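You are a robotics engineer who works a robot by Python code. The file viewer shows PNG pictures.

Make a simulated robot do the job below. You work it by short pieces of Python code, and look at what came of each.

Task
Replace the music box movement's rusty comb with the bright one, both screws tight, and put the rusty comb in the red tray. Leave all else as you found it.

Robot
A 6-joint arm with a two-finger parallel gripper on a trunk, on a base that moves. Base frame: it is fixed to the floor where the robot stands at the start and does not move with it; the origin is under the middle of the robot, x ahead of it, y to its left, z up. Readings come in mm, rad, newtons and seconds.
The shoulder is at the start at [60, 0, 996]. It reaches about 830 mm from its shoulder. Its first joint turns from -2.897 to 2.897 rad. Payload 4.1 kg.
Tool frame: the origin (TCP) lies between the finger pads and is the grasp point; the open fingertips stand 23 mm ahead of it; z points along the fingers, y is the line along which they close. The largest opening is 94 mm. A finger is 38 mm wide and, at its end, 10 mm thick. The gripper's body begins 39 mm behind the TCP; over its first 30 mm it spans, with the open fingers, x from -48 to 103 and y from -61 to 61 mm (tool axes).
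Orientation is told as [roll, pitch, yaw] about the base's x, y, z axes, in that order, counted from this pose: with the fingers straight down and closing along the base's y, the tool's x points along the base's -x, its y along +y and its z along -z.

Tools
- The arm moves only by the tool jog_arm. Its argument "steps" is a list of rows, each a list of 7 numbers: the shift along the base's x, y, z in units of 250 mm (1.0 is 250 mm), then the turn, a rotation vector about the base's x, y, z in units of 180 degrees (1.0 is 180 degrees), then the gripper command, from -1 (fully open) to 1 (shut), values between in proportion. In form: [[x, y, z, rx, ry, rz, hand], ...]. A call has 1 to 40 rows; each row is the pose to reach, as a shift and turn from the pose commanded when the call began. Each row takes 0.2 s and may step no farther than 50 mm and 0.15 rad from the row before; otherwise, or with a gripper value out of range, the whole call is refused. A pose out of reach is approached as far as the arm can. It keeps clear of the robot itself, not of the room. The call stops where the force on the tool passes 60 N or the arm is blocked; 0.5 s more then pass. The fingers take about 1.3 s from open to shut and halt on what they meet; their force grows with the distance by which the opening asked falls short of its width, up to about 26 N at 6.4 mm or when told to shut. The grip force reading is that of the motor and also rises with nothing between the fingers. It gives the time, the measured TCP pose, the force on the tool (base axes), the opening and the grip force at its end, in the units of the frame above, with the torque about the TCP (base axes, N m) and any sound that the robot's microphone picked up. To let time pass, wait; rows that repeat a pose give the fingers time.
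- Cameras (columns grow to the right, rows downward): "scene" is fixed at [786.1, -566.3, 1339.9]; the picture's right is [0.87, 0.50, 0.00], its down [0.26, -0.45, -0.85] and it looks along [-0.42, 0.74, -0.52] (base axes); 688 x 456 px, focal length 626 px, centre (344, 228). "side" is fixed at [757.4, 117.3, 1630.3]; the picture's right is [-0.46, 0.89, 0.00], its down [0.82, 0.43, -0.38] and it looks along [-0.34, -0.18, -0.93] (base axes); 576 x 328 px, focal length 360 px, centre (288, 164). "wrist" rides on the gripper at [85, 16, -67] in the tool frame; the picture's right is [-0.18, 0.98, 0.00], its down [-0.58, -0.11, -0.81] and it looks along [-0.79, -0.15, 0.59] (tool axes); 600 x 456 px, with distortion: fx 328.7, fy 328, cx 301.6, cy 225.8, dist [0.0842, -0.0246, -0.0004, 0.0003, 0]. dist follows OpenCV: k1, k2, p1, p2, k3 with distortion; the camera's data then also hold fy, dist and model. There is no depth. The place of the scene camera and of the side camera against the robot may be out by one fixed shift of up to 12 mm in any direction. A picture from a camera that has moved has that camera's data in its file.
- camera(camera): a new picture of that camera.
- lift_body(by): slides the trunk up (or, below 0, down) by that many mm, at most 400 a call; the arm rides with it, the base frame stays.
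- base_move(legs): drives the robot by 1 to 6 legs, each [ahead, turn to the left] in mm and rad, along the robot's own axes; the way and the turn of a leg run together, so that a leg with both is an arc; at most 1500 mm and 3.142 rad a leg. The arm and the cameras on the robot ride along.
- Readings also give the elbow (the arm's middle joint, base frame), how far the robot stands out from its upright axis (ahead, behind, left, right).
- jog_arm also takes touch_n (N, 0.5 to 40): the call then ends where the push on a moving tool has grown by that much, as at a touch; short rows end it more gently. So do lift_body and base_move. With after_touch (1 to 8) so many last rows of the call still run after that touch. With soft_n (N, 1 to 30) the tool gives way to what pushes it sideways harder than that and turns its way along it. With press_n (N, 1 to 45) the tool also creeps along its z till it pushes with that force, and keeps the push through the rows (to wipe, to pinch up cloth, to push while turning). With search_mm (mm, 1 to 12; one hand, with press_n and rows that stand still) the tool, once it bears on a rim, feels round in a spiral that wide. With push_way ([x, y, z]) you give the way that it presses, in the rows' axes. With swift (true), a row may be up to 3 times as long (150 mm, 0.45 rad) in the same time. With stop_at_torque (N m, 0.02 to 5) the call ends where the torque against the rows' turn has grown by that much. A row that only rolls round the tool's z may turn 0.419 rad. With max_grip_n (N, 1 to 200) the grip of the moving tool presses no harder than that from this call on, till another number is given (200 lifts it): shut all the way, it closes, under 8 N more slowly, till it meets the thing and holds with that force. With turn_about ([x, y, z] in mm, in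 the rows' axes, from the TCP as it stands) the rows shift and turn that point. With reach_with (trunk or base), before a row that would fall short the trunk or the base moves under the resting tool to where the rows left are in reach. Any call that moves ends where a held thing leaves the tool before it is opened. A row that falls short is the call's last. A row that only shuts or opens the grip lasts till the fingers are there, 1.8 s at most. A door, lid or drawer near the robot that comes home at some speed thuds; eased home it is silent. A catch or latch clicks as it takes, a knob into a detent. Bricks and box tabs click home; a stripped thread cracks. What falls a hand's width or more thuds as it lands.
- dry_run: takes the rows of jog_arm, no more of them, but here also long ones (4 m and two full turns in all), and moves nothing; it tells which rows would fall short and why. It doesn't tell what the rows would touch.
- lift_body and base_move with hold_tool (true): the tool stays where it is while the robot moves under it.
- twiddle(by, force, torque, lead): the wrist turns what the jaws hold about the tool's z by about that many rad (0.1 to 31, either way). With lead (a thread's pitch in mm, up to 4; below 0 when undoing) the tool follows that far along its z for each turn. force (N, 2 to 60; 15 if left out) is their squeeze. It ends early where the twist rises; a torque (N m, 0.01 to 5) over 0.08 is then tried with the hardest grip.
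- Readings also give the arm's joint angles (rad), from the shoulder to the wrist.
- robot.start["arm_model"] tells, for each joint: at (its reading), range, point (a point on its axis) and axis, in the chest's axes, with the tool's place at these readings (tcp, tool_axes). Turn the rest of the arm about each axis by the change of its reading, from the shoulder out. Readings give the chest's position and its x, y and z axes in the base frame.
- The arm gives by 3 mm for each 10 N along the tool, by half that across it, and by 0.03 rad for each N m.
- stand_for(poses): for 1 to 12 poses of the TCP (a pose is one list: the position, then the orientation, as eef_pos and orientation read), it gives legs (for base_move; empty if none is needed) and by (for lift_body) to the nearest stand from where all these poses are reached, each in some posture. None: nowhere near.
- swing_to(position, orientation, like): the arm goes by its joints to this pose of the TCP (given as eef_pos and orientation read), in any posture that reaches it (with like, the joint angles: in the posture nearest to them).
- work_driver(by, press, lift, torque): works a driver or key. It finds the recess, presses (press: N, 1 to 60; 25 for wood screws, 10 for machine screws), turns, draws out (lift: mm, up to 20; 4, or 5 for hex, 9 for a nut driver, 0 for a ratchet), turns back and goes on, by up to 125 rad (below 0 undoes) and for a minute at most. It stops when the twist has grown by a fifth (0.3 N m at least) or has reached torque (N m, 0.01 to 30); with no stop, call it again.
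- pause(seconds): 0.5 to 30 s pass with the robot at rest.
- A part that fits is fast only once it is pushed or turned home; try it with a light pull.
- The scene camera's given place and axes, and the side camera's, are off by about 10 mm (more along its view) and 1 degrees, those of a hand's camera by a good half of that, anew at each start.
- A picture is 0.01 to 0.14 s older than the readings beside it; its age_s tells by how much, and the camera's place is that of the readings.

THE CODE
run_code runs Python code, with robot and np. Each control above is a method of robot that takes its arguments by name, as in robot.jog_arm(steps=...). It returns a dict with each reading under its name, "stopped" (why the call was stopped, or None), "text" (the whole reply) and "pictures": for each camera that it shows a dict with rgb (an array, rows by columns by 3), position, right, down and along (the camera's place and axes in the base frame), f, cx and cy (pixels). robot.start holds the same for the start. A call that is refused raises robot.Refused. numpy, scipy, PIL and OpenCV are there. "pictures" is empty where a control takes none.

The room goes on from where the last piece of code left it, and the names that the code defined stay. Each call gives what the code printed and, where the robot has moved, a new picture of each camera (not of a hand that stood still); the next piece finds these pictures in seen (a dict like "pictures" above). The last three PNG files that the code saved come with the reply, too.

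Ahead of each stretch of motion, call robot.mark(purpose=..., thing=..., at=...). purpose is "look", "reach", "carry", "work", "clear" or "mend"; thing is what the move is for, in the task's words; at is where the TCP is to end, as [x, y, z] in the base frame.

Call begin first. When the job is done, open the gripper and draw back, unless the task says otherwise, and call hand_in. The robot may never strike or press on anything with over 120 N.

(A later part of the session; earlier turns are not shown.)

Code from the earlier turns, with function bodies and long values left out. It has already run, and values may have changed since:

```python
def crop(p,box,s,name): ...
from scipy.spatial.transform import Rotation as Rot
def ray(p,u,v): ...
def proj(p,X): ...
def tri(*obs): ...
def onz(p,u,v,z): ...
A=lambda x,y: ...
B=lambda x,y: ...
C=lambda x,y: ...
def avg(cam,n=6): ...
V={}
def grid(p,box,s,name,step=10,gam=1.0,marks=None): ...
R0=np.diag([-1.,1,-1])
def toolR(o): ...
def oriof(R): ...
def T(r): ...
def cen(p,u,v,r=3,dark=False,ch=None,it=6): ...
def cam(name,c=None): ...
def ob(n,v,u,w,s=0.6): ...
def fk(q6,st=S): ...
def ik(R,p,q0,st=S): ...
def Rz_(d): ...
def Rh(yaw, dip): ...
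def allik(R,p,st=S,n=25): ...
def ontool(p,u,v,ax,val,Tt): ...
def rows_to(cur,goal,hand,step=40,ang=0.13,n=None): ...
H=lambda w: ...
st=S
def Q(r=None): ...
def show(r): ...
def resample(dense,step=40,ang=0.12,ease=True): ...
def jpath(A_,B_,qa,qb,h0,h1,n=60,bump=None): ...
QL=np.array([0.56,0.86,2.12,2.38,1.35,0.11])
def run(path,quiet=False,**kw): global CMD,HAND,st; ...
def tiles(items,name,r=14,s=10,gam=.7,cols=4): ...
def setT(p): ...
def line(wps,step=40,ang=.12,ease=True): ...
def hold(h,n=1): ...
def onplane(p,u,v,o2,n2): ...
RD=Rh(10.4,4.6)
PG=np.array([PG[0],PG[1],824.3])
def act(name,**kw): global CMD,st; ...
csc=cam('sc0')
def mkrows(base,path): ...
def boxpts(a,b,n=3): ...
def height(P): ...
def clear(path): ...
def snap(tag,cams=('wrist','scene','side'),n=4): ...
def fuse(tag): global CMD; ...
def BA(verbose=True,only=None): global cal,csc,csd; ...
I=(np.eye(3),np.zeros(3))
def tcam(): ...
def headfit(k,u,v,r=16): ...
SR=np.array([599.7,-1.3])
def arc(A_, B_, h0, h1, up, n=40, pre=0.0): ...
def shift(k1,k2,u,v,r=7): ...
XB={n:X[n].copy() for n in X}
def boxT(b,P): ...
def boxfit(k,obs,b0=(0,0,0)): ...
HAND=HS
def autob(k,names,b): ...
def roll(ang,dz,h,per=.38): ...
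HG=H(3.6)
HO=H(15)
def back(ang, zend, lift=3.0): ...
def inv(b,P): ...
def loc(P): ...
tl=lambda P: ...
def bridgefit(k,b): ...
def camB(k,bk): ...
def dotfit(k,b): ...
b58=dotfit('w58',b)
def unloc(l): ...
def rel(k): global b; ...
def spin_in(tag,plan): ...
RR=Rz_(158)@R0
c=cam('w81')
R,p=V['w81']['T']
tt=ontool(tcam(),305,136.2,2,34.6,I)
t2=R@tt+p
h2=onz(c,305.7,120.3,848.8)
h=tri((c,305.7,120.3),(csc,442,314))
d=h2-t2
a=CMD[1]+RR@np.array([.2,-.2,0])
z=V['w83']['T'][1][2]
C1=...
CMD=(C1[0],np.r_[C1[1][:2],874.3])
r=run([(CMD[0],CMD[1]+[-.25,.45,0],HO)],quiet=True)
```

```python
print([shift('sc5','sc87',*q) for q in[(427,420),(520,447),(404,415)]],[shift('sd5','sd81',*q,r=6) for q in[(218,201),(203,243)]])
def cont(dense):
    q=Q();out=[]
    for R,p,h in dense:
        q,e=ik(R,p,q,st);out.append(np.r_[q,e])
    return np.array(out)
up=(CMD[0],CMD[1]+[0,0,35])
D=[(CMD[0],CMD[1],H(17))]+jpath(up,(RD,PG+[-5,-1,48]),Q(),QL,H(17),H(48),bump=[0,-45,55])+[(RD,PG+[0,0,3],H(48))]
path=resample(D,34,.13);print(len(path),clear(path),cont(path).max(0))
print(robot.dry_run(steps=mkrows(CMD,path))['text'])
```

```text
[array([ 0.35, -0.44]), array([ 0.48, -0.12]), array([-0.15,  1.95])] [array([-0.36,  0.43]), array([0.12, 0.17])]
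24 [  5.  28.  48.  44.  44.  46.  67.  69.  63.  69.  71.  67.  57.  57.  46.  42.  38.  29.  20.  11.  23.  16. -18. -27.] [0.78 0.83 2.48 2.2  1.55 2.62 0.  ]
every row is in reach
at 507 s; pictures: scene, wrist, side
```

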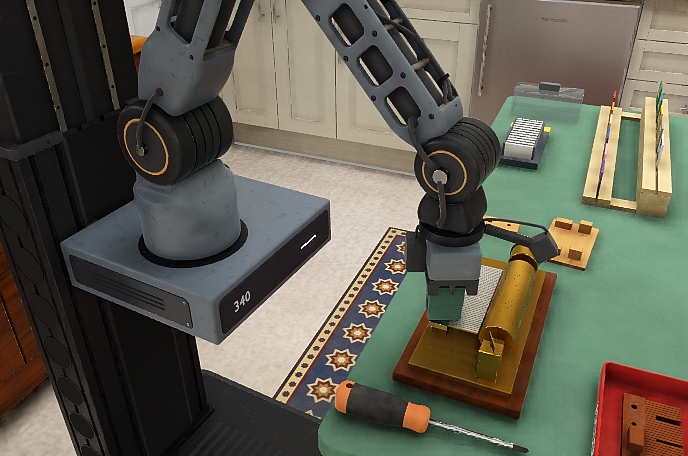

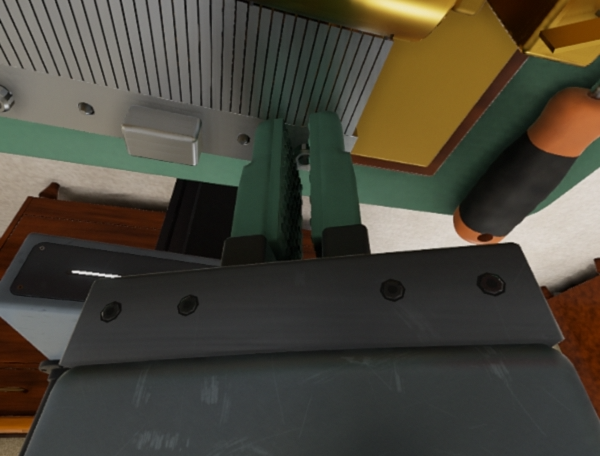

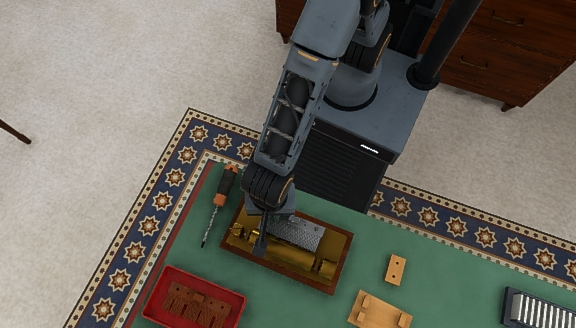

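```python
robot.mark(purpose='clear',thing='right comb screw',at=list(up[1]))
r=run(hold(H(17)));snap('88',('wrist',))
D=[(CMD[0],CMD[1],H(17))]+jpath(up,(RD,PG+[-7,-1,50]),Q(),QL,H(17),H(50),bump=[0,-50,62])+[(RD,PG+[-6,-1,36],H(50))]
path=resample(D,34,.13);print(clear(path))
robot.mark(purpose='reach',thing='screwdriver',at=list(PG))
r=run(path);snap('89')
c=cam('w89');print(proj(c,[[735.2,-114.2,806.6],[635.5,-131.9,810.4]]))
grid(V['w89'],(230,0,390,260),4,'a.png',10,.7,proj(c,[[700,-120.4,808],[635.5,-131.9,810.4],[550.2,-147.1,815]]))
tiles([('sc89',442,311),('sc89',465,264.5),('sc0',446.2,309.6),('sc0',464.9,262.9)],'b.png',r=10,s=14)
```

```text
{'stopped': None, 'time_s': 507.6, 'eef_pos': [597.0, -7.1, 873.5], 'orientation': [-0.004, 0.003, -2.645], 'ft_force': [0.3, -0.4, 1.0], 'moment': [0.01, 0.02, 0.04], 'grip_width': 16.8, 'finger_force': 0.0, 'joint angles': [0.024, 0.363, 0.0, 2.054, 0.005, 0.731, 2.621]}
  >> mean force: [-0.48, 0.57, 0.81] | joints allow a turn about the tool's z of: [0.349, -5.585]
w88 pose [596.55  -6.67 873.64] cmd [596.95  -6.33 874.2 ] rot err mrad [ 3.82 -0.11 -4.08]
[ 5. 29. 50. 47. 48. 51. 73. 76. 70. 77. 79. 74. 64. 56. 52. 48. 43. 33. 24. 24. 26. 15.  6.]
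{'stopped': None, 'time_s': 512.8, 'eef_pos': [563.2, -146.8, 860.1], 'orientation': [-0.017, 1.489, -2.979], 'ft_force': [-0.4, -0.2, 0.4], 'moment': [0.0, 0.0, -0.02], 'grip_width': 49.1, 'finger_force': 0.0, 'joint angles': [0.77, 0.707, 0.0, 2.457, 2.196, 1.496, -0.016]}
  >> joints allow a turn about the tool's z of: [2.967, -2.967]
w89 pose [ 563.19 -146.21  860.54] cmd [ 563.18 -146.32  860.3 ] rot err mrad [ 0.83  1.18 -0.55]
[[311.98  50.26]
 [315.2  146.42]]
at 513 s; pictures: scene, wrist, side, a.png, b.png
```

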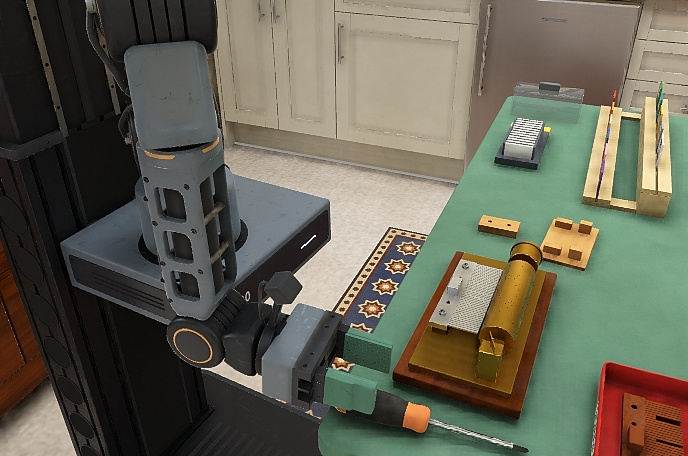

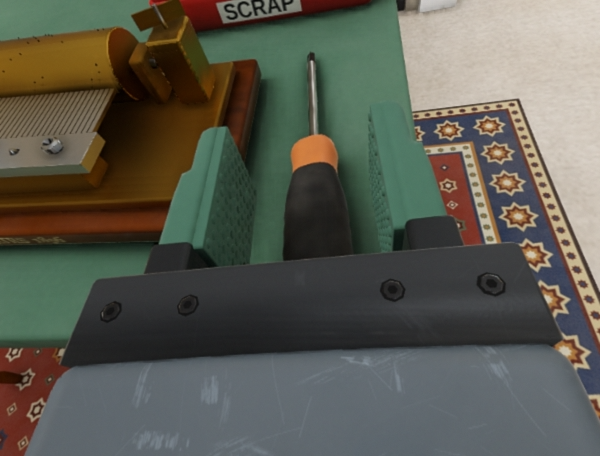

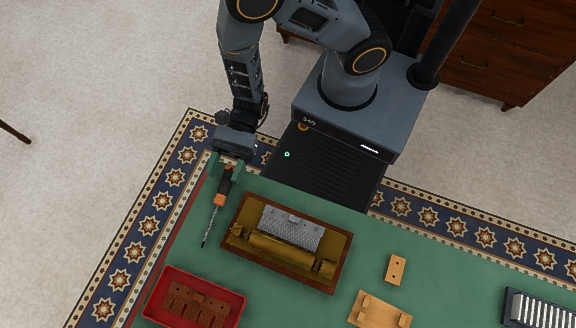

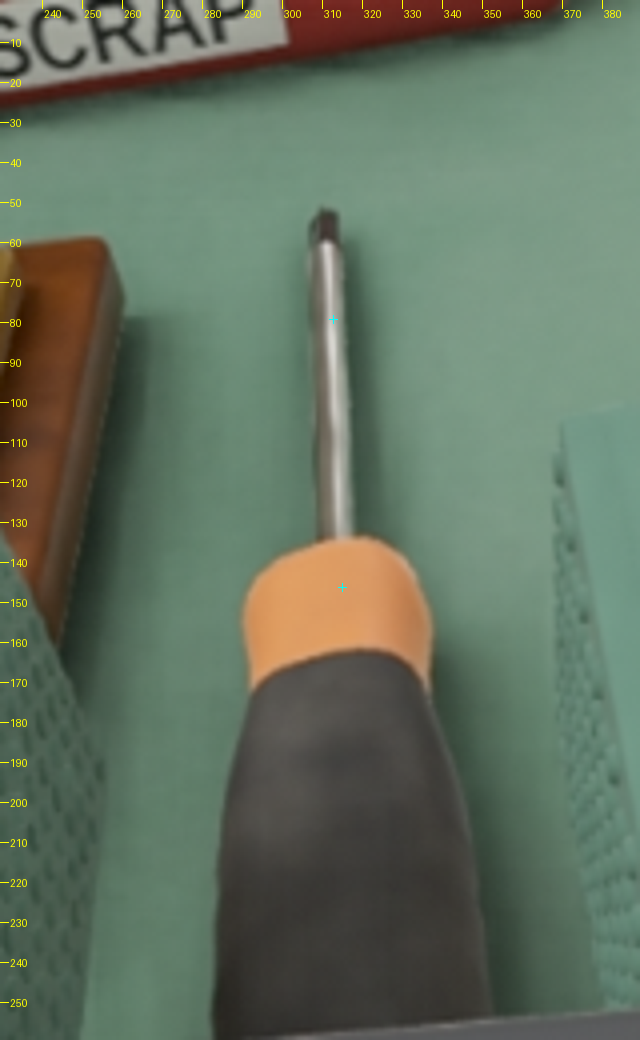

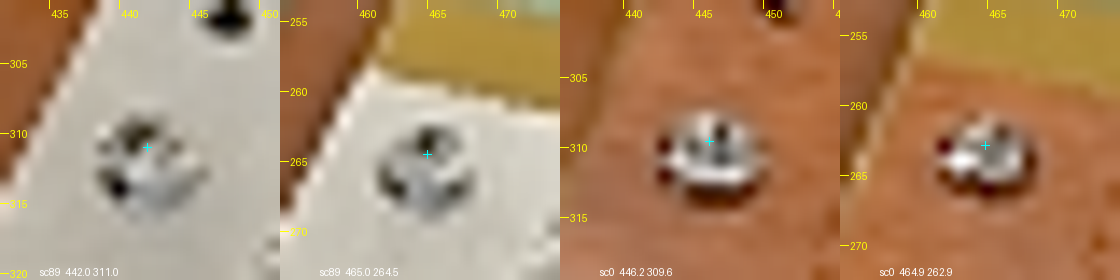

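```python
PG3=PG+[0,.9,.3]
r=run(line([(RD,PG3+[-3,-.5,10],HAND),(RD,PG3+[0,0,3],HAND)],step=12))
r=run(line([(RD,PG3,HAND)],step=1.5,ease=False),touch_n=3)
if r['stopped']: CMD=(RD,np.r_[PG3[:2],r['eef_pos'][2]])
r=run(hold(1),max_grip_n=200);snap('90')
R,p=V['w90']['T']
tiles([('w90',302.3,10),('w7',302.3,10),('sc90',527.8,450.2)],'a.png')
sR=np.array([596.7,-6.8,853.8]);sL=np.array([586.7,97.0,853.8])
RV=Rz_(-15)@R0
tipT=np.array([-4.8,-.5,169.3])
G=sR+[0,0,15]-RV@tipT
D=[(CMD[0],CMD[1],1)]+jpath((RD,CMD[1]+[0,0,45]),(RV,G+[0,0,28]),Q(),np.array([0,.2,1.9,0,1.,.3]),1,1,bump=[0,-55,62])+[(RV,G,1)]
path=resample(D,32,.12)
tp=np.array([p+R@tipT for R,p,h in path]);print(tp[::2])
dr=robot.dry_run(steps=mkrows(CMD,path))['text'];print(dr)
shaft=np.array([[-5,0,z] for z in np.linspace(40,170,14)]);cl=np.array([(lambda P:(P[:,2]-height(P)).min())(shaft@R.T+p) for R,p,h in path]).round();print(cl)
if 'every row' in dr and cl[2:-2].min()>14 and r['grip_width']>30:
    robot.mark(purpose='carry',thing='screwdriver to the right comb screw',at=list(G))
    r=run(path);snap('91')
    tiles([('w91',302.3,14),('sc91',*proj(csc,sR+[0,0,15])[0])],'b.png',r=20,s=14)
```

```text
{'stopped': None, 'time_s': 514.0, 'eef_pos': [567.9, -145.2, 827.2], 'orientation': [-0.021, 1.487, -2.982], 'ft_force': [-0.4, -0.1, 0.5], 'moment': [0.01, 0.01, 0.01], 'grip_width': 49.1, 'finger_force': 0.1, 'joint angles': [0.747, 0.836, 0.0, 2.395, 2.22, 1.536, -0.068]}
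  >> joints allow a turn about the tool's z of: [2.967, -2.793]
{'stopped': None, 'time_s': 514.8, 'eef_pos': [569.6, -144.9, 824.9], 'orientation': [-0.03, 1.487, -2.99], 'ft_force': [0.8, -0.7, 0.4], 'moment': [0.0, 0.01, 0.01], 'grip_width': 49.1, 'finger_force': 0.0, 'joint angles': [0.747, 0.846, 0.0, 2.391, 2.22, 1.539, -0.073]}
  >> joints allow a turn about the tool's z of: [2.967, -2.793]
{'stopped': None, 'time_s': 516.2, 'eef_pos': [567.7, -146.2, 825.4], 'orientation': [-0.016, 1.491, -2.98], 'ft_force': [1.2, -0.7, 0.2], 'moment': [-0.02, 0.03, 0.0], 'grip_width': 33.0, 'finger_force': 26.1, 'joint angles': [0.749, 0.848, 0.0, 2.389, 2.22, 1.543, -0.075]}
  >> mean force: [0.3, 0.01, 0.29] | joints allow a turn about the tool's z of: [2.967, -2.793]
w90 pose [ 567.99 -146.02  825.53] cmd [ 569.18 -144.42  824.6 ] rot err mrad [ 1.29 -0.48 -3.3 ]
[[ 734.7  -113.53  821.82]
 [ 739.59  -84.06  872.78]
 [ 736.93  -29.9   907.82]
 [ 720.49   19.16  933.8 ]
 [ 693.55   60.11  949.81]
 [ 659.99   90.66  955.7 ]
 [ 624.14  109.5   952.4 ]
 [ 590.41  116.24  941.5 ]
 [ 562.78  111.65  925.62]
 [ 544.59   97.38  907.89]
 [ 538.1    75.87  891.96]
 [ 544.18   50.07  881.67]
 [ 562.23   23.09  880.77]
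 [ 590.18   -2.16  892.63]
 [ 596.7    -6.8   868.8 ]]
every row is in reach
[ -7.  24.  45.  66.  30.  44.  56.  65.  71.  74.  76.  75.  96.  92.  89.  83.  99.  90. 106.  98.  90.  84.  80.  78.  64.  58.  36.  21.  12.]
{'stopped': None, 'time_s': 522.5, 'eef_pos': [592.6, -6.4, 1038.6], 'orientation': [0.003, -0.001, -0.267], 'ft_force': [0.5, 0.4, -0.7], 'moment': [-0.02, -0.03, -0.01], 'grip_width': 33.0, 'finger_force': 26.1, 'joint angles': [0.019, 0.094, 0.0, 1.859, 0.0, 1.196, 0.251]}
  >> joints allow a turn about the tool's z of: [2.618, -3.142]
w91 pose [ 592.65   -5.53 1038.83] cmd [ 592.19   -5.07 1038.1 ] rot err mrad [ 1.47 -1.38 -5.11]
at 522 s; pictures: scene, wrist, side, a.png, b.png
```

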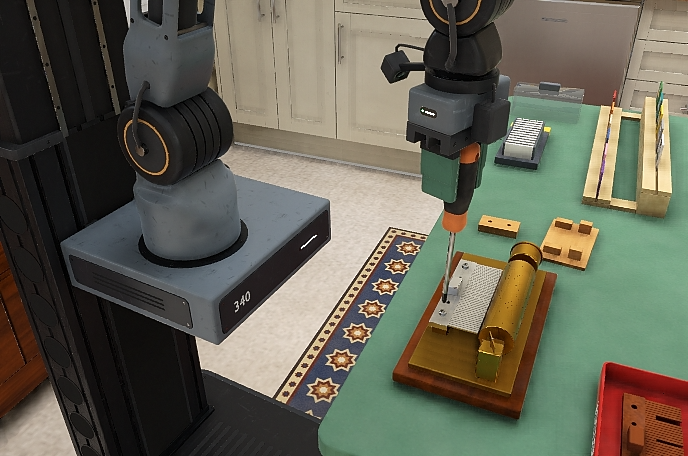

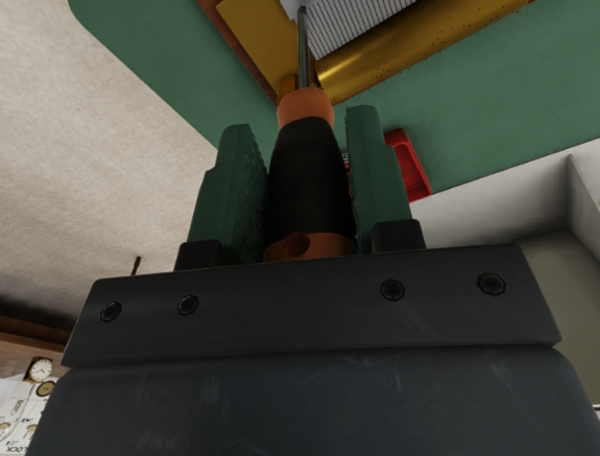

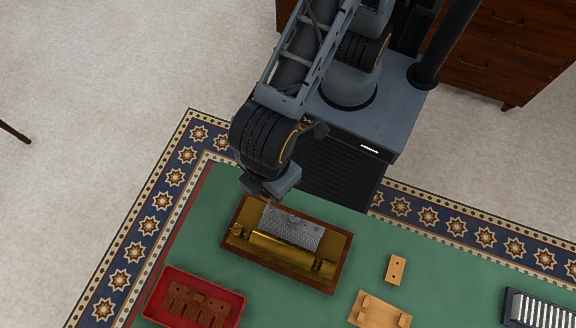

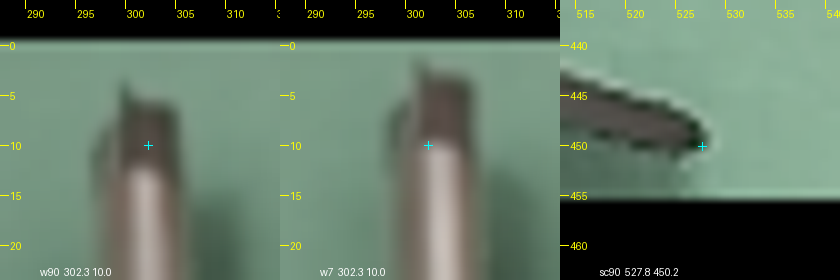

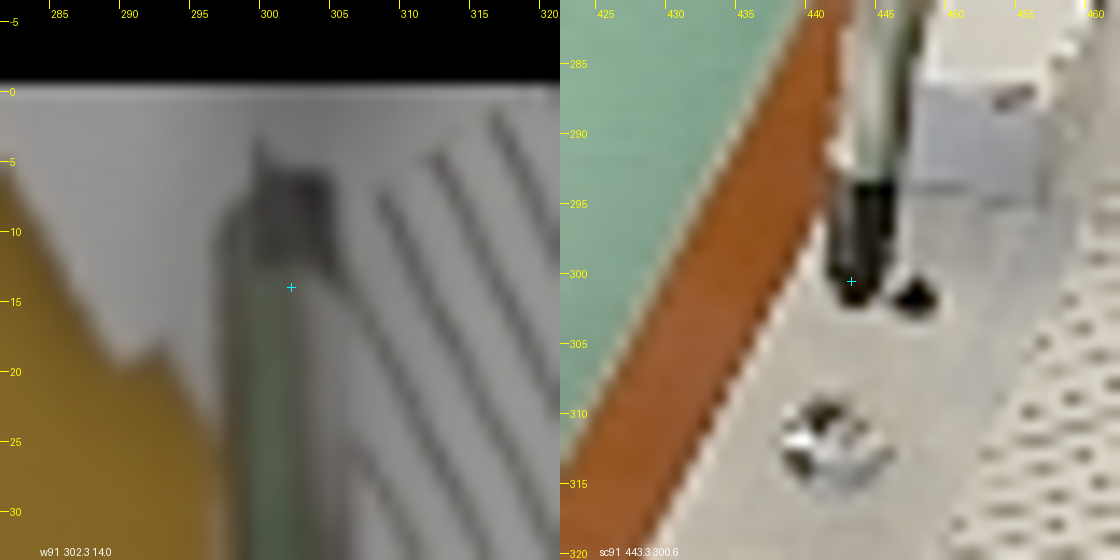

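```python
c=cam('w91');R,p=V['w91']['T']
t=tri((c,301,5.6),(csc,443.3,302.2));print(t,R.T@(t[0]-p))
# comb corner relative to right hole, from the close view w81
c81=cam('w81');off=onz(c81,305.7,120.3,848.8)-onz(c81,326,76.5,848.8);print(off)
k=onz(c,290,20.2,848.8);print('screw by corner',k+off,'scene',onz(csc,442,314,848.6),'w88',onz(cam('w88'),305,160,853.8))
tipT=R.T@(t[0]-p);fuse('91')
tgt=np.r_[((k+off)[:2]*2+sR[:2])/3,858.8]
g=tgt-RV@tipT;print(g-CMD[1])
robot.mark(purpose='work',thing='right comb screw: tighten with the screwdriver',at=list(g))
r=run(line([(RV,g,1)],step=5,ease=False));snap('92',('wrist','scene'))
tiles([('w92',301,14),('sc92',*proj(csc,onz(csc,442,314,848.6)+[0,0,10.2])[0])],'b.png',r=20,s=14)
```

```text
(array([597.96,  -9.71, 868.91]), array([0.11, 0.11])) [ -6.07  -2.94 169.92]
[-12.49  16.69   0.  ]
screw by corner [597.56  -7.58 848.8 ] scene [596.72  -6.79 848.6 ] w88 [596.34  -6.54 853.8 ]
[ -0.48   2.61 -10.11]
{'stopped': None, 'time_s': 523.5, 'eef_pos': [590.6, -2.7, 1028.7], 'orientation': [0.002, -0.001, -0.261], 'ft_force': [-0.4, 0.1, -0.4], 'moment': [0.03, 0.0, -0.01], 'grip_width': 33.0, 'finger_force': 25.8, 'joint angles': [0.014, 0.099, 0.0, 1.885, 0.002, 1.162, 0.25]}
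  >> joints allow a turn about the tool's z of: [2.618, -3.142]
w92 pose [ 590.91   -2.55 1028.03] cmd [ 592.17   -2.92 1028.72] rot err mrad [ 1.98 -1.7   1.25]
at 524 s; pictures: scene, wrist, side, b.png
```

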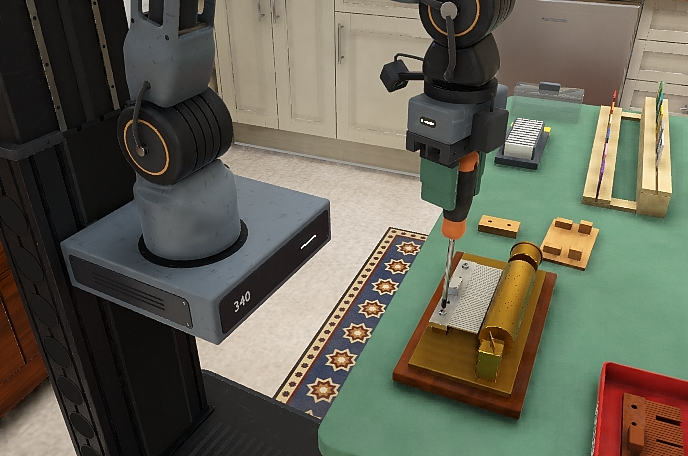

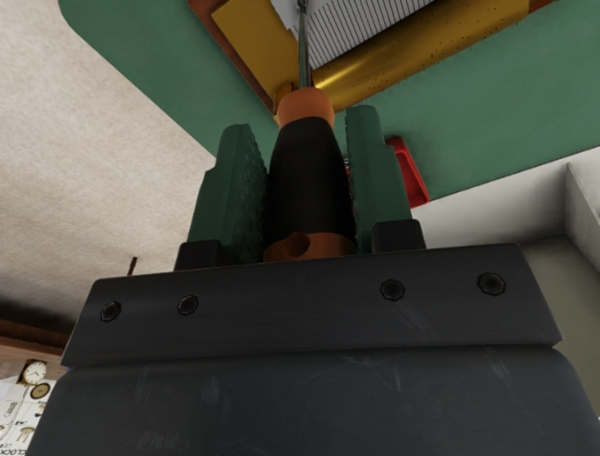

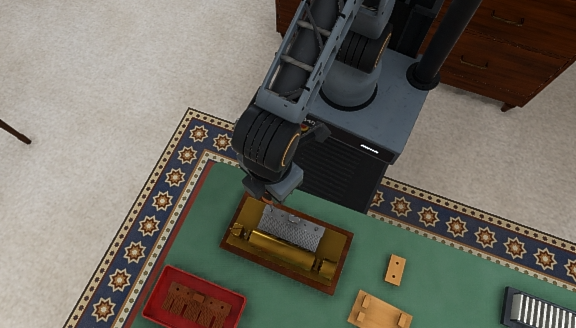

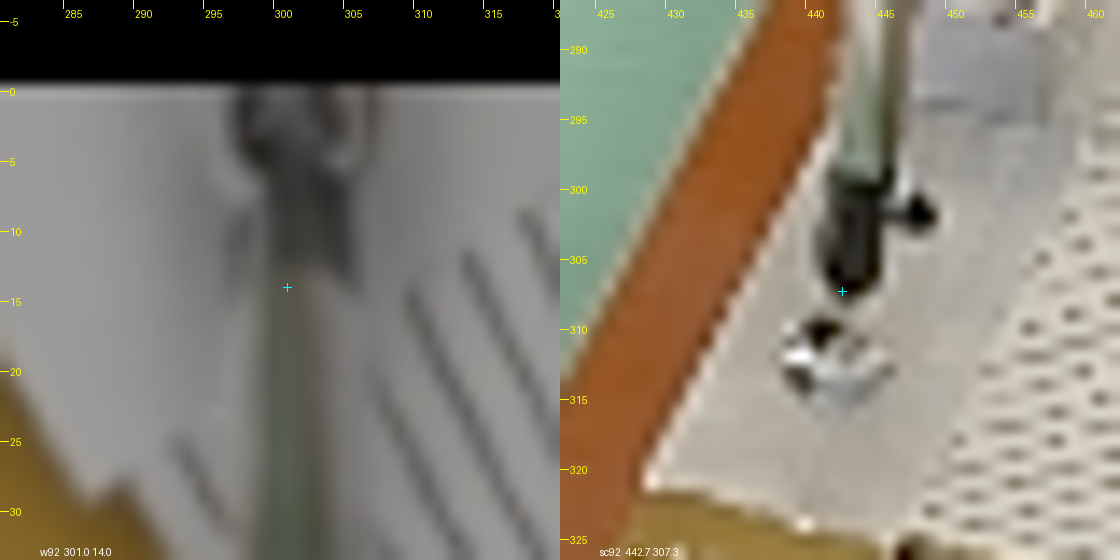

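```python
r=act('work_driver',by=18,press=12,lift=4,torque=0.55)
print(r['text'])
snap('93')
tiles([('sc92',442,311),('sc93',442,311),('w93',301,14)],'a.png',r=18,s=10)
print([shift('sc66','sc93',*q) for q in[(393,374),(519,413),(556,274)]])
```

```text
{'stopped': 'the twist has grown', 'time_s': 580.3, 'eef_pos': [594.5, -7.3, 1020.3], 'orientation': [0.017, 0.029, -1.634], 'ft_force': [1.0, 0.3, 0.9], 'moment': [0.03, 0.09, 0.01], 'grip_width': 32.6, 'finger_force': 25.5, 'joint angles': [0.037, 0.112, 0.0, 1.895, 0.031, 1.124, 1.588]}
  >> turned: 10.926 | stopped: the twist has grown
time_s: 580.3
eef_pos: [594.5, -7.3, 1020.3]
orientation: [0.017, 0.029, -1.634]
ft_force: [1.0, 0.3, 0.9]
moment: [0.03, 0.09, 0.01]
grip_width: 32.6
finger_force: 25.5
joint angles: [0.037, 0.112, 0.0, 1.895, 0.031, 1.124, 1.588]
elbow: [279.9, -0.9, 1302.9]
trunk travel left (down, up): [-426.0, 164.0]
robot x, y, heading: [150.7, 0.1, 0.004]
stands out: [494.0, 257.0, 275.0, 268.0]
chest position: [140.4, 0.7, 997.3]
chest axes: [[1.0, 0.0033, 0.0077], [-0.0033, 1.0, -0.0001], [-0.0077, 0.0, 1.0]]
turned: 10.926
stopped: the twist has grown
w93 pose [ 595.17   -6.89 1019.95] cmd [ 594.5   -7.3 1020.3] rot err mrad [ 0.04 -0.28 -0.96]
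[array([-0.05, -0.  ]), array([-0.02, -0.1 ]), array([-0.07,  0.05])]
at 580 s; pictures: scene, wrist, side, a.png
```

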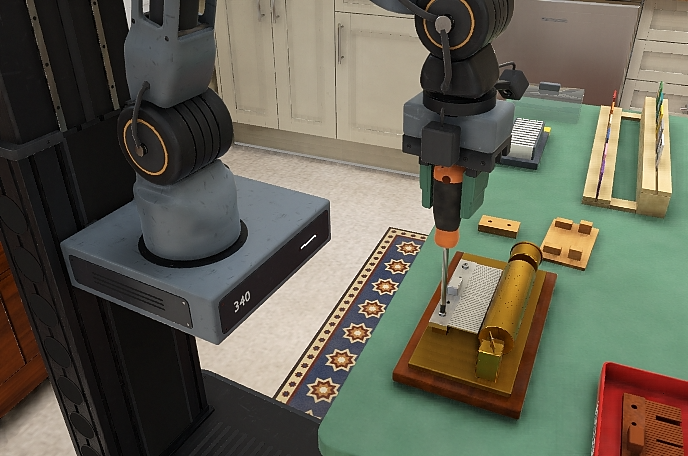

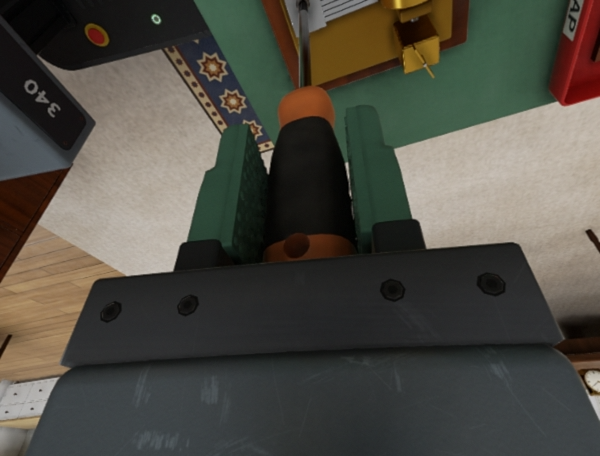

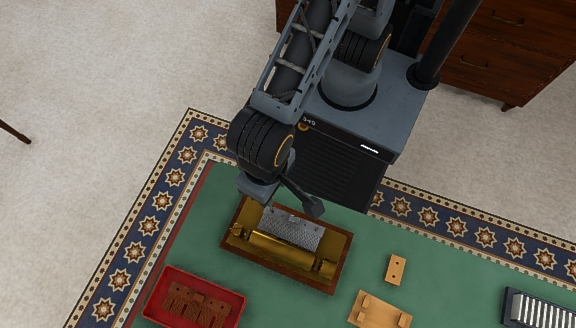

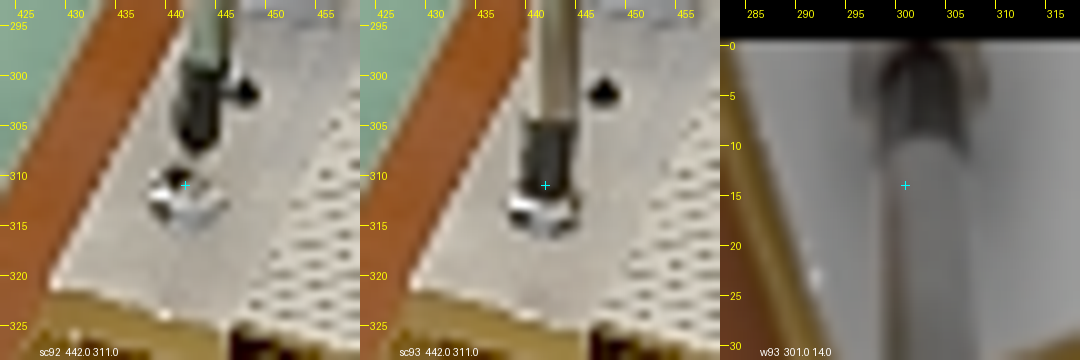

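```python
fuse('93')
def snug(tip,target=.5,maxang=.6,step=.06):
    global CMD
    tot=0;out=[]
    while tot<maxang:
        R,p=CMD;path=[]
        for t in(1/3,2/3,1,1):
            Rr=Rot.from_rotvec([0,0,-step*t]).as_matrix();path.append((Rr@R,Rr@(p-tip)+tip,1))
        r=run(path,quiet=True,press_n=12,stop_at_torque=target);tot+=step
        m=np.array(r['moment'])-np.cross((tip-np.array(r['eef_pos']))/1000,r['ft_force'])
        print(round(tot,2),r['eef_pos'],r['orientation'],r['ft_force'],'Mz %.2f'%m[2],r['grip_width'],r['stopped'],[l for l in r['text'].split('\n') if 'sound' in l])
        if m[2]>target-.04 or r['stopped']:break
snug(np.array([596.7,-6.8,851.]))
snap('94',('wrist','scene'))
tiles([('sc93',442,311),('sc94',442,311),('w94',301,14)],'a.png',r=18,s=10)
```

```text
0.06 [595.8, -6.6, 1019.8] [0.012, 0.027, -1.684] [-1.1, 0.7, 11.3] Mz 0.37 32.6 None []
0.12 [595.0, -6.5, 1019.7] [0.017, 0.031, -1.739] [-0.9, 0.8, 10.5] Mz 0.44 32.6 None []
0.18 [595.4, -6.1, 1019.7] [0.014, 0.029, -1.797] [-1.8, -0.6, 11.4] Mz 0.61 32.6 None []
w94 pose [ 595.29   -5.8  1020.57] cmd [ 595.17   -6.61 1019.95] rot err mrad [ 0.31  2.01 17.63]
at 584 s; pictures: scene, wrist, side, a.png
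```

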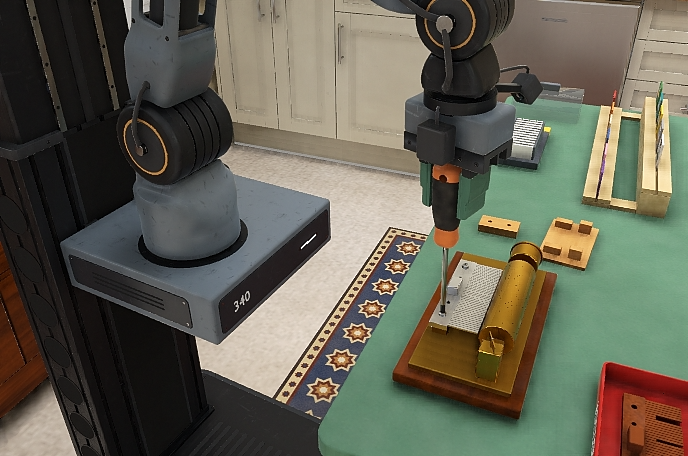

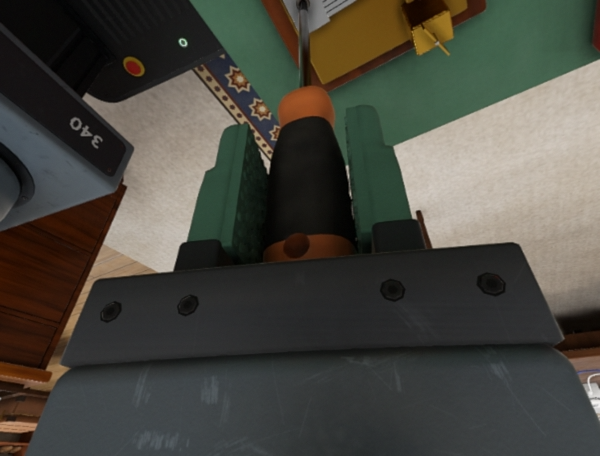

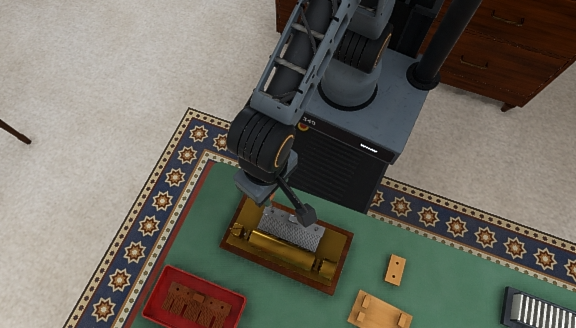

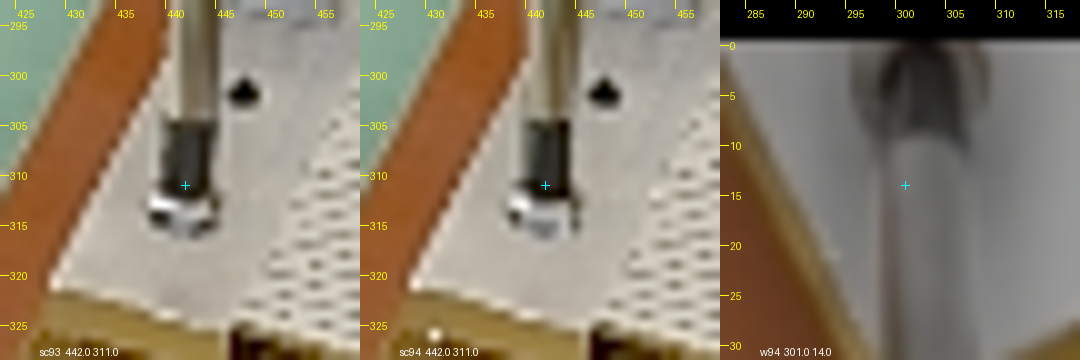

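```python
R,p=V['w94']['T'];print(R.T@(np.array([596.7,-6.8,850.])-p),ontool(tcam(),302.2,3,2,170,I))
tipT=ontool(tcam(),302.2,3,2,170,I)
# the commanded pose lies about 3 mm under the measured one while pressing
CMD=(CMD[0],np.r_[CMD[1][:2],1017.])
robot.mark(purpose='carry',thing='screwdriver to the left comb screw',at=list(sL+[0,0,6]-RV@tipT))
R1=Rot.from_rotvec([0,0,.03]).as_matrix()@CMD[0];a=CMD[1].copy()
g=sL+[0,0,11]-RV@tipT
path=[(R1,a+[0,0,2],1),(R1,a+[0,0,8],1)]+resample(arc((R1,a+[0,0,20]),(RV,g),1,1,24),18,.13)
path.insert(2,(R1,a+[0,0,20],1))
r=run(path);snap('95')
tiles([('w95',302,14),('sc95',*proj(csc,sL+[0,0,11])[0])],'b.png',r=20,s=14)
grid(V['w95'],(180,0,400,120),6,'a.png',10,.8,proj(cam('w95'),[sR-[0,0,1],*boxT(b58,[XB['pinL'],XB['pinR']])]))
```

```text
[ -5.58  -1.   170.48] [ -4.9   -1.84 170.  ]
{'stopped': None, 'time_s': 587.7, 'eef_pos': [581.2, 101.6, 1033.2], 'orientation': [0.003, -0.007, -0.264], 'ft_force': [-1.3, -0.7, -0.4], 'moment': [0.01, 0.04, -0.02], 'grip_width': 32.6, 'finger_force': 26.2, 'joint angles': [-0.253, 0.106, 0.0, 1.864, 0.0, 1.173, 0.518]}
  >> joints allow a turn about the tool's z of: [2.443, -3.491]
w95 pose [ 581.76  101.65 1033.19] cmd [ 582.45  100.04 1034.8 ] rot err mrad [ 0.84 -6.94 -1.43]
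at 588 s; pictures: scene, wrist, side, b.png, a.png
```

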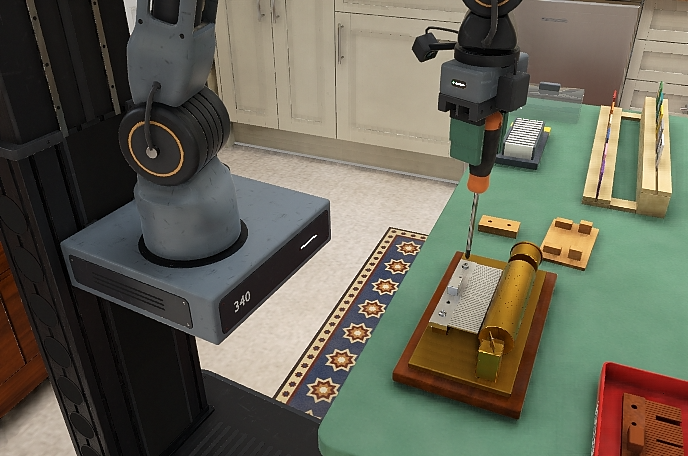

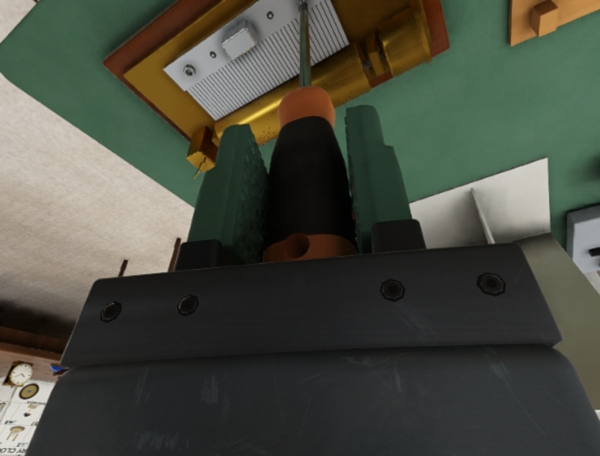

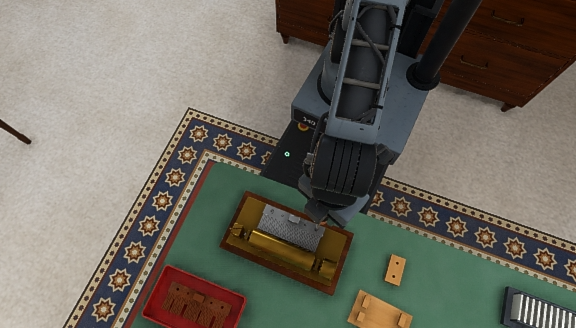

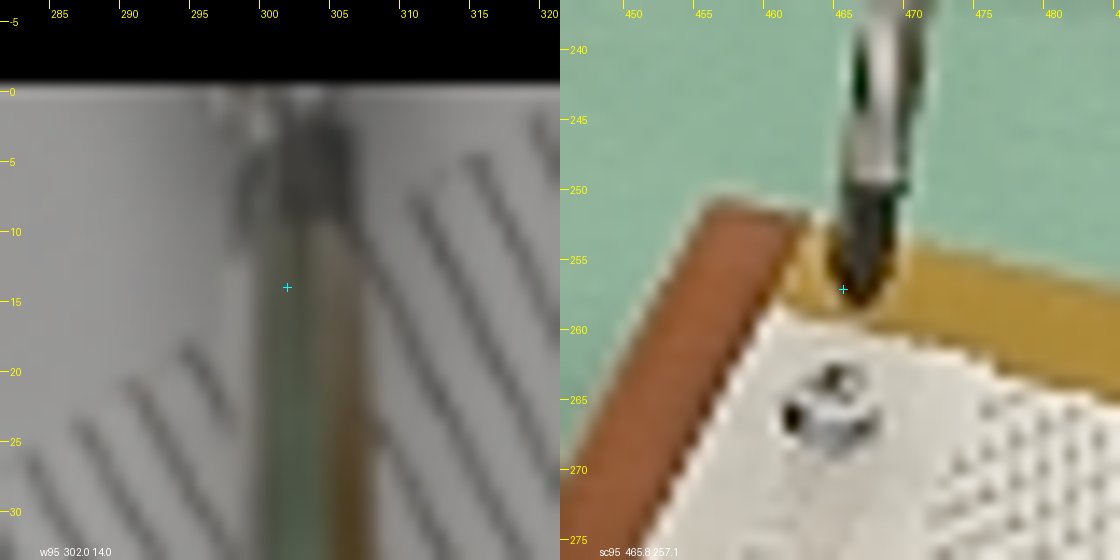

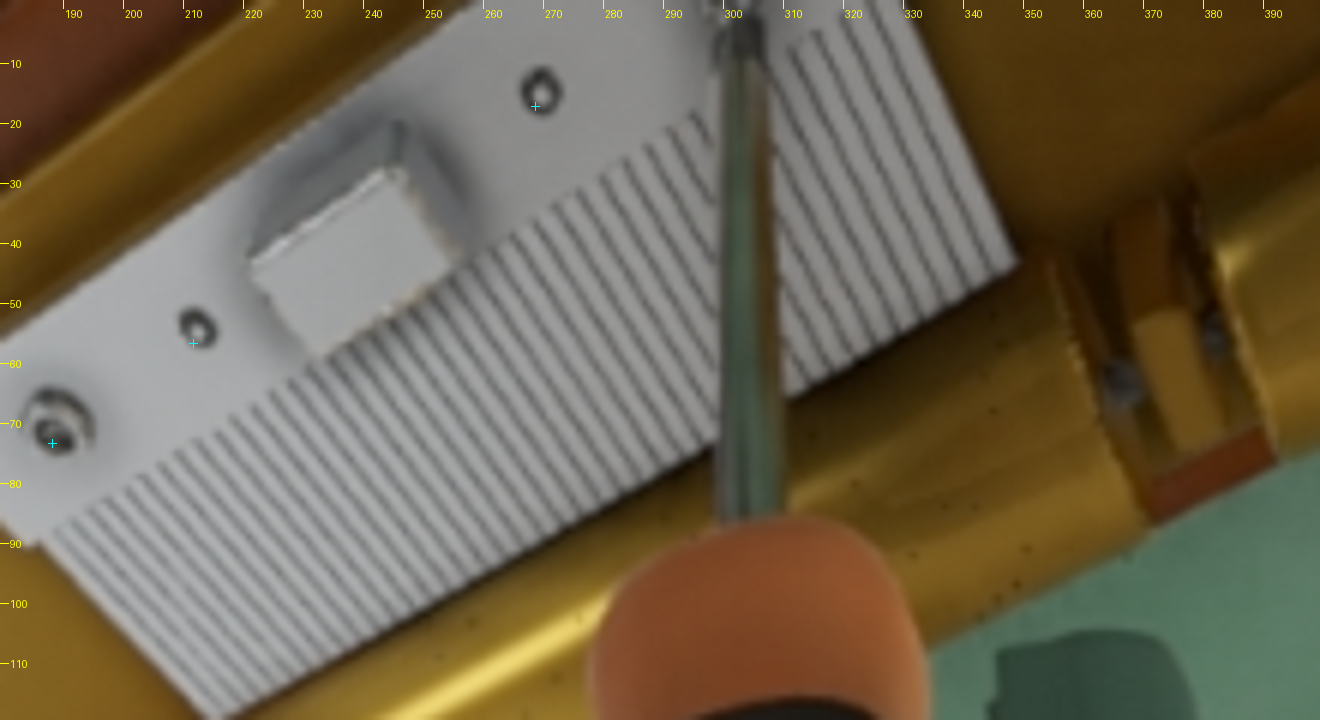

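```python
c=cam('w95');R,p=V['w95']['T']
XB['sRt']=np.r_[SR,852.7]
bk=boxfit('w95',{'pinL':(269.8,15.6),'pinR':(212.5,55),'sRt':(188.7,71.9)},b58)
t=tri((c,302.3,2.7),(csc,466.9,258.2));print(t,R.T@(t[0]-p),boxT(bk,XB['hL']),onz(csc,464.7,267.4,848.6))
tipT=R.T@(t[0]-p);fuse('95')
tgt=np.r_[(boxT(bk,XB['hL'])[:2]*2+sL[:2])/3,858.8]
g=tgt-RV@tipT;print(g-CMD[1])
robot.mark(purpose='work',thing='left comb screw: tighten with the screwdriver',at=list(g))
r=run(line([(RV,g,1)],step=3,ease=False));snap('96',('wrist','scene'))
tiles([('w96',302.3,14),('sc96',*proj(csc,onz(csc,464.7,267.4,848.6)+[0,0,10.2])[0])],'b.png',r=20,s=14)
```

```text
box [-3.83 -4.48 -2.77 -0.08] res [ 0.15 -0.16 -0.    0.26 -0.17 -0.04]
(array([587.6 ,  98.8 , 862.28]), array([0.2, 0.2])) [ -5.27  -1.68 170.94] [586.37  97.9  849.  ] [586.9   96.83 848.6 ]
[ 0.06 -1.06 -3.45]
{'stopped': None, 'time_s': 588.4, 'eef_pos': [581.5, 98.5, 1030.0], 'orientation': [-0.006, -0.001, -0.264], 'ft_force': [0.1, 1.0, -0.7], 'moment': [0.01, 0.03, 0.01], 'grip_width': 32.6, 'finger_force': 25.6, 'joint angles': [-0.251, 0.115, 0.0, 1.864, -0.002, 1.173, 0.52]}
  >> joints allow a turn about the tool's z of: [2.443, -3.491]
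w96 pose [ 582.15   99.85 1029.51] cmd [ 581.83  100.59 1029.74] rot err mrad [-4.85  0.99 -1.57]
at 588 s; pictures: scene, wrist, side, b.png
```

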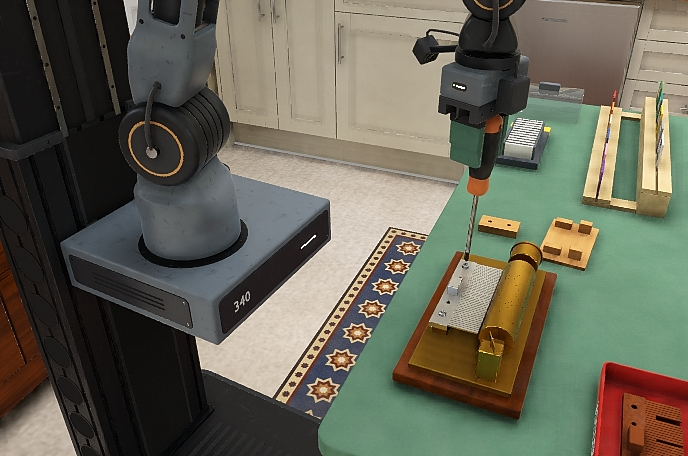

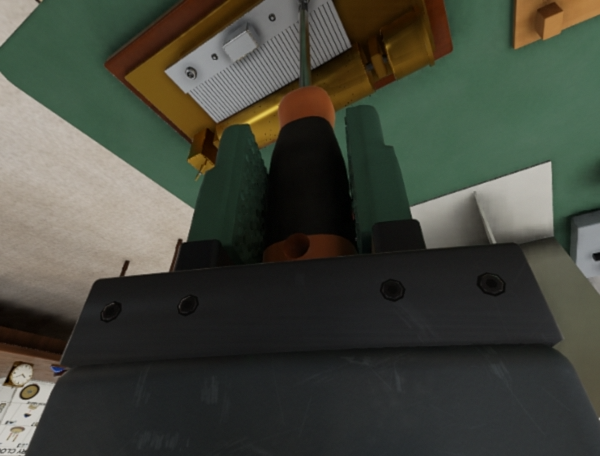

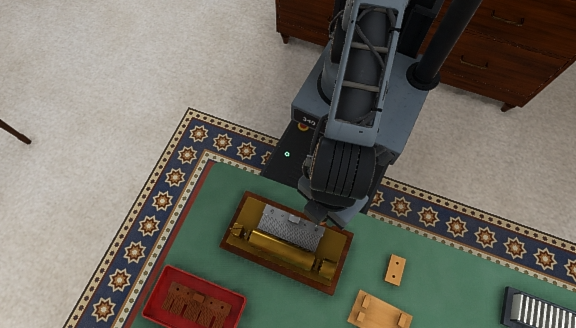

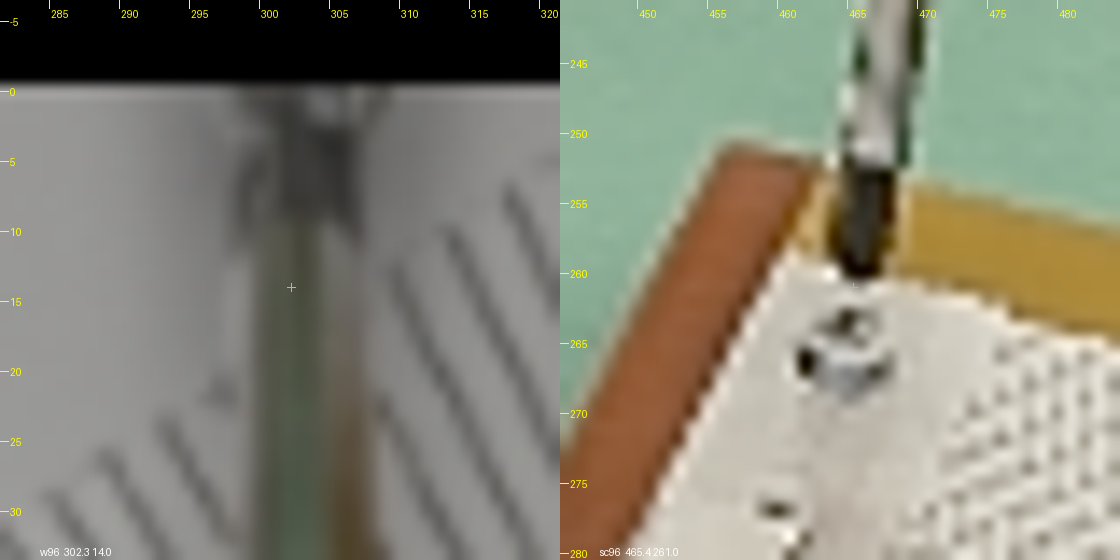

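```python
r=act('work_driver',by=18,press=12,lift=4,torque=0.6)
snap('97')
tiles([('sc96',465,264.5),('sc97',465,264.5),('w97',302,14)],'a.png',r=18,s=10)
print([shift('sc66','sc97',*q) for q in[(393,374),(519,413),(556,274)]])
```

```text
{'stopped': 'the twist has grown', 'time_s': 645.8, 'eef_pos': [585.4, 96.7, 1020.0], 'orientation': [0.011, 0.019, -1.615], 'ft_force': [0.8, 0.9, 1.8], 'moment': [0.03, 0.04, -0.01], 'grip_width': 32.6, 'finger_force': 26.4, 'joint angles': [-0.234, 0.122, 0.0, 1.885, 0.019, 1.129, 1.845]}
  >> turned: 10.996 | stopped: the twist has grown
w97 pose [ 585.55   96.39 1019.74] cmd [ 585.4   96.7 1020. ] rot err mrad [-0.32 -0.02  0.2 ]
[array([-0.08, -0.  ]), array([ 0.02, -0.16]), array([0.  , 0.06])]
at 646 s; pictures: scene, wrist, side, a.png
```

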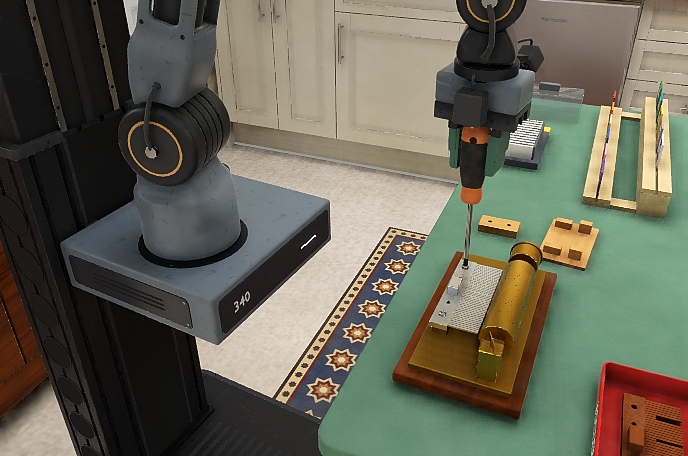

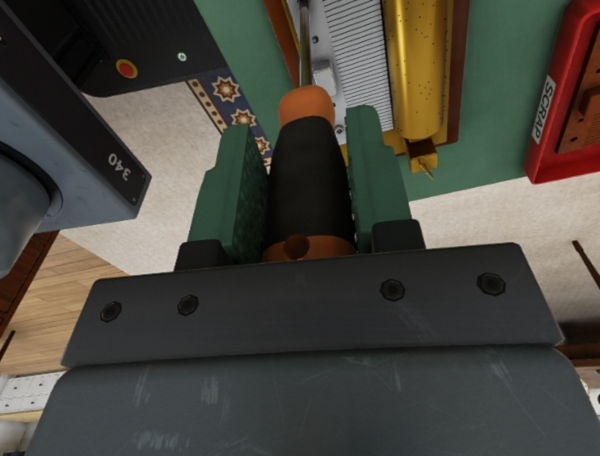

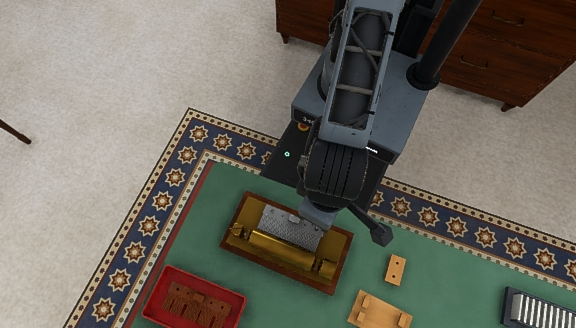

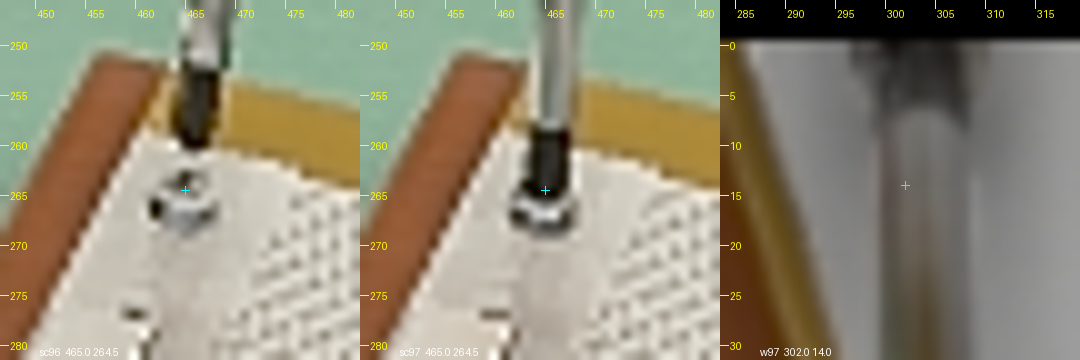

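```python
fuse('97')
snug(np.array([586.7,97.0,851.]),target=.6,maxang=.33,step=.055)
snap('98',('wrist','scene'))
tiles([('sc97',465,264.5),('sc98',465,264.5),('w98',302,14)],'a.png',r=18,s=10)
```

```text
0.06 [585.5, 94.9, 1020.3] [0.005, 0.017, -1.666] [-1.5, 0.5, 11.4] Mz 0.04 32.6 None []
0.11 [587.3, 97.1, 1019.4] [0.001, 0.016, -1.706] [-1.6, -1.3, 12.7] Mz 0.43 32.6 None []
0.17 [587.3, 97.3, 1019.4] [0.002, 0.016, -1.762] [-1.6, -0.5, 11.6] Mz 0.55 32.6 None []
0.22 [587.1, 97.4, 1019.4] [0.003, 0.015, -1.813] [-1.3, 0.4, 11.1] Mz 0.64 32.6 None []
w98 pose [ 587.08   97.51 1019.35] cmd [ 585.45   96.66 1019.74] rot err mrad [-2.28  8.65 23.05]
at 650 s; pictures: scene, wrist, side, a.png
```

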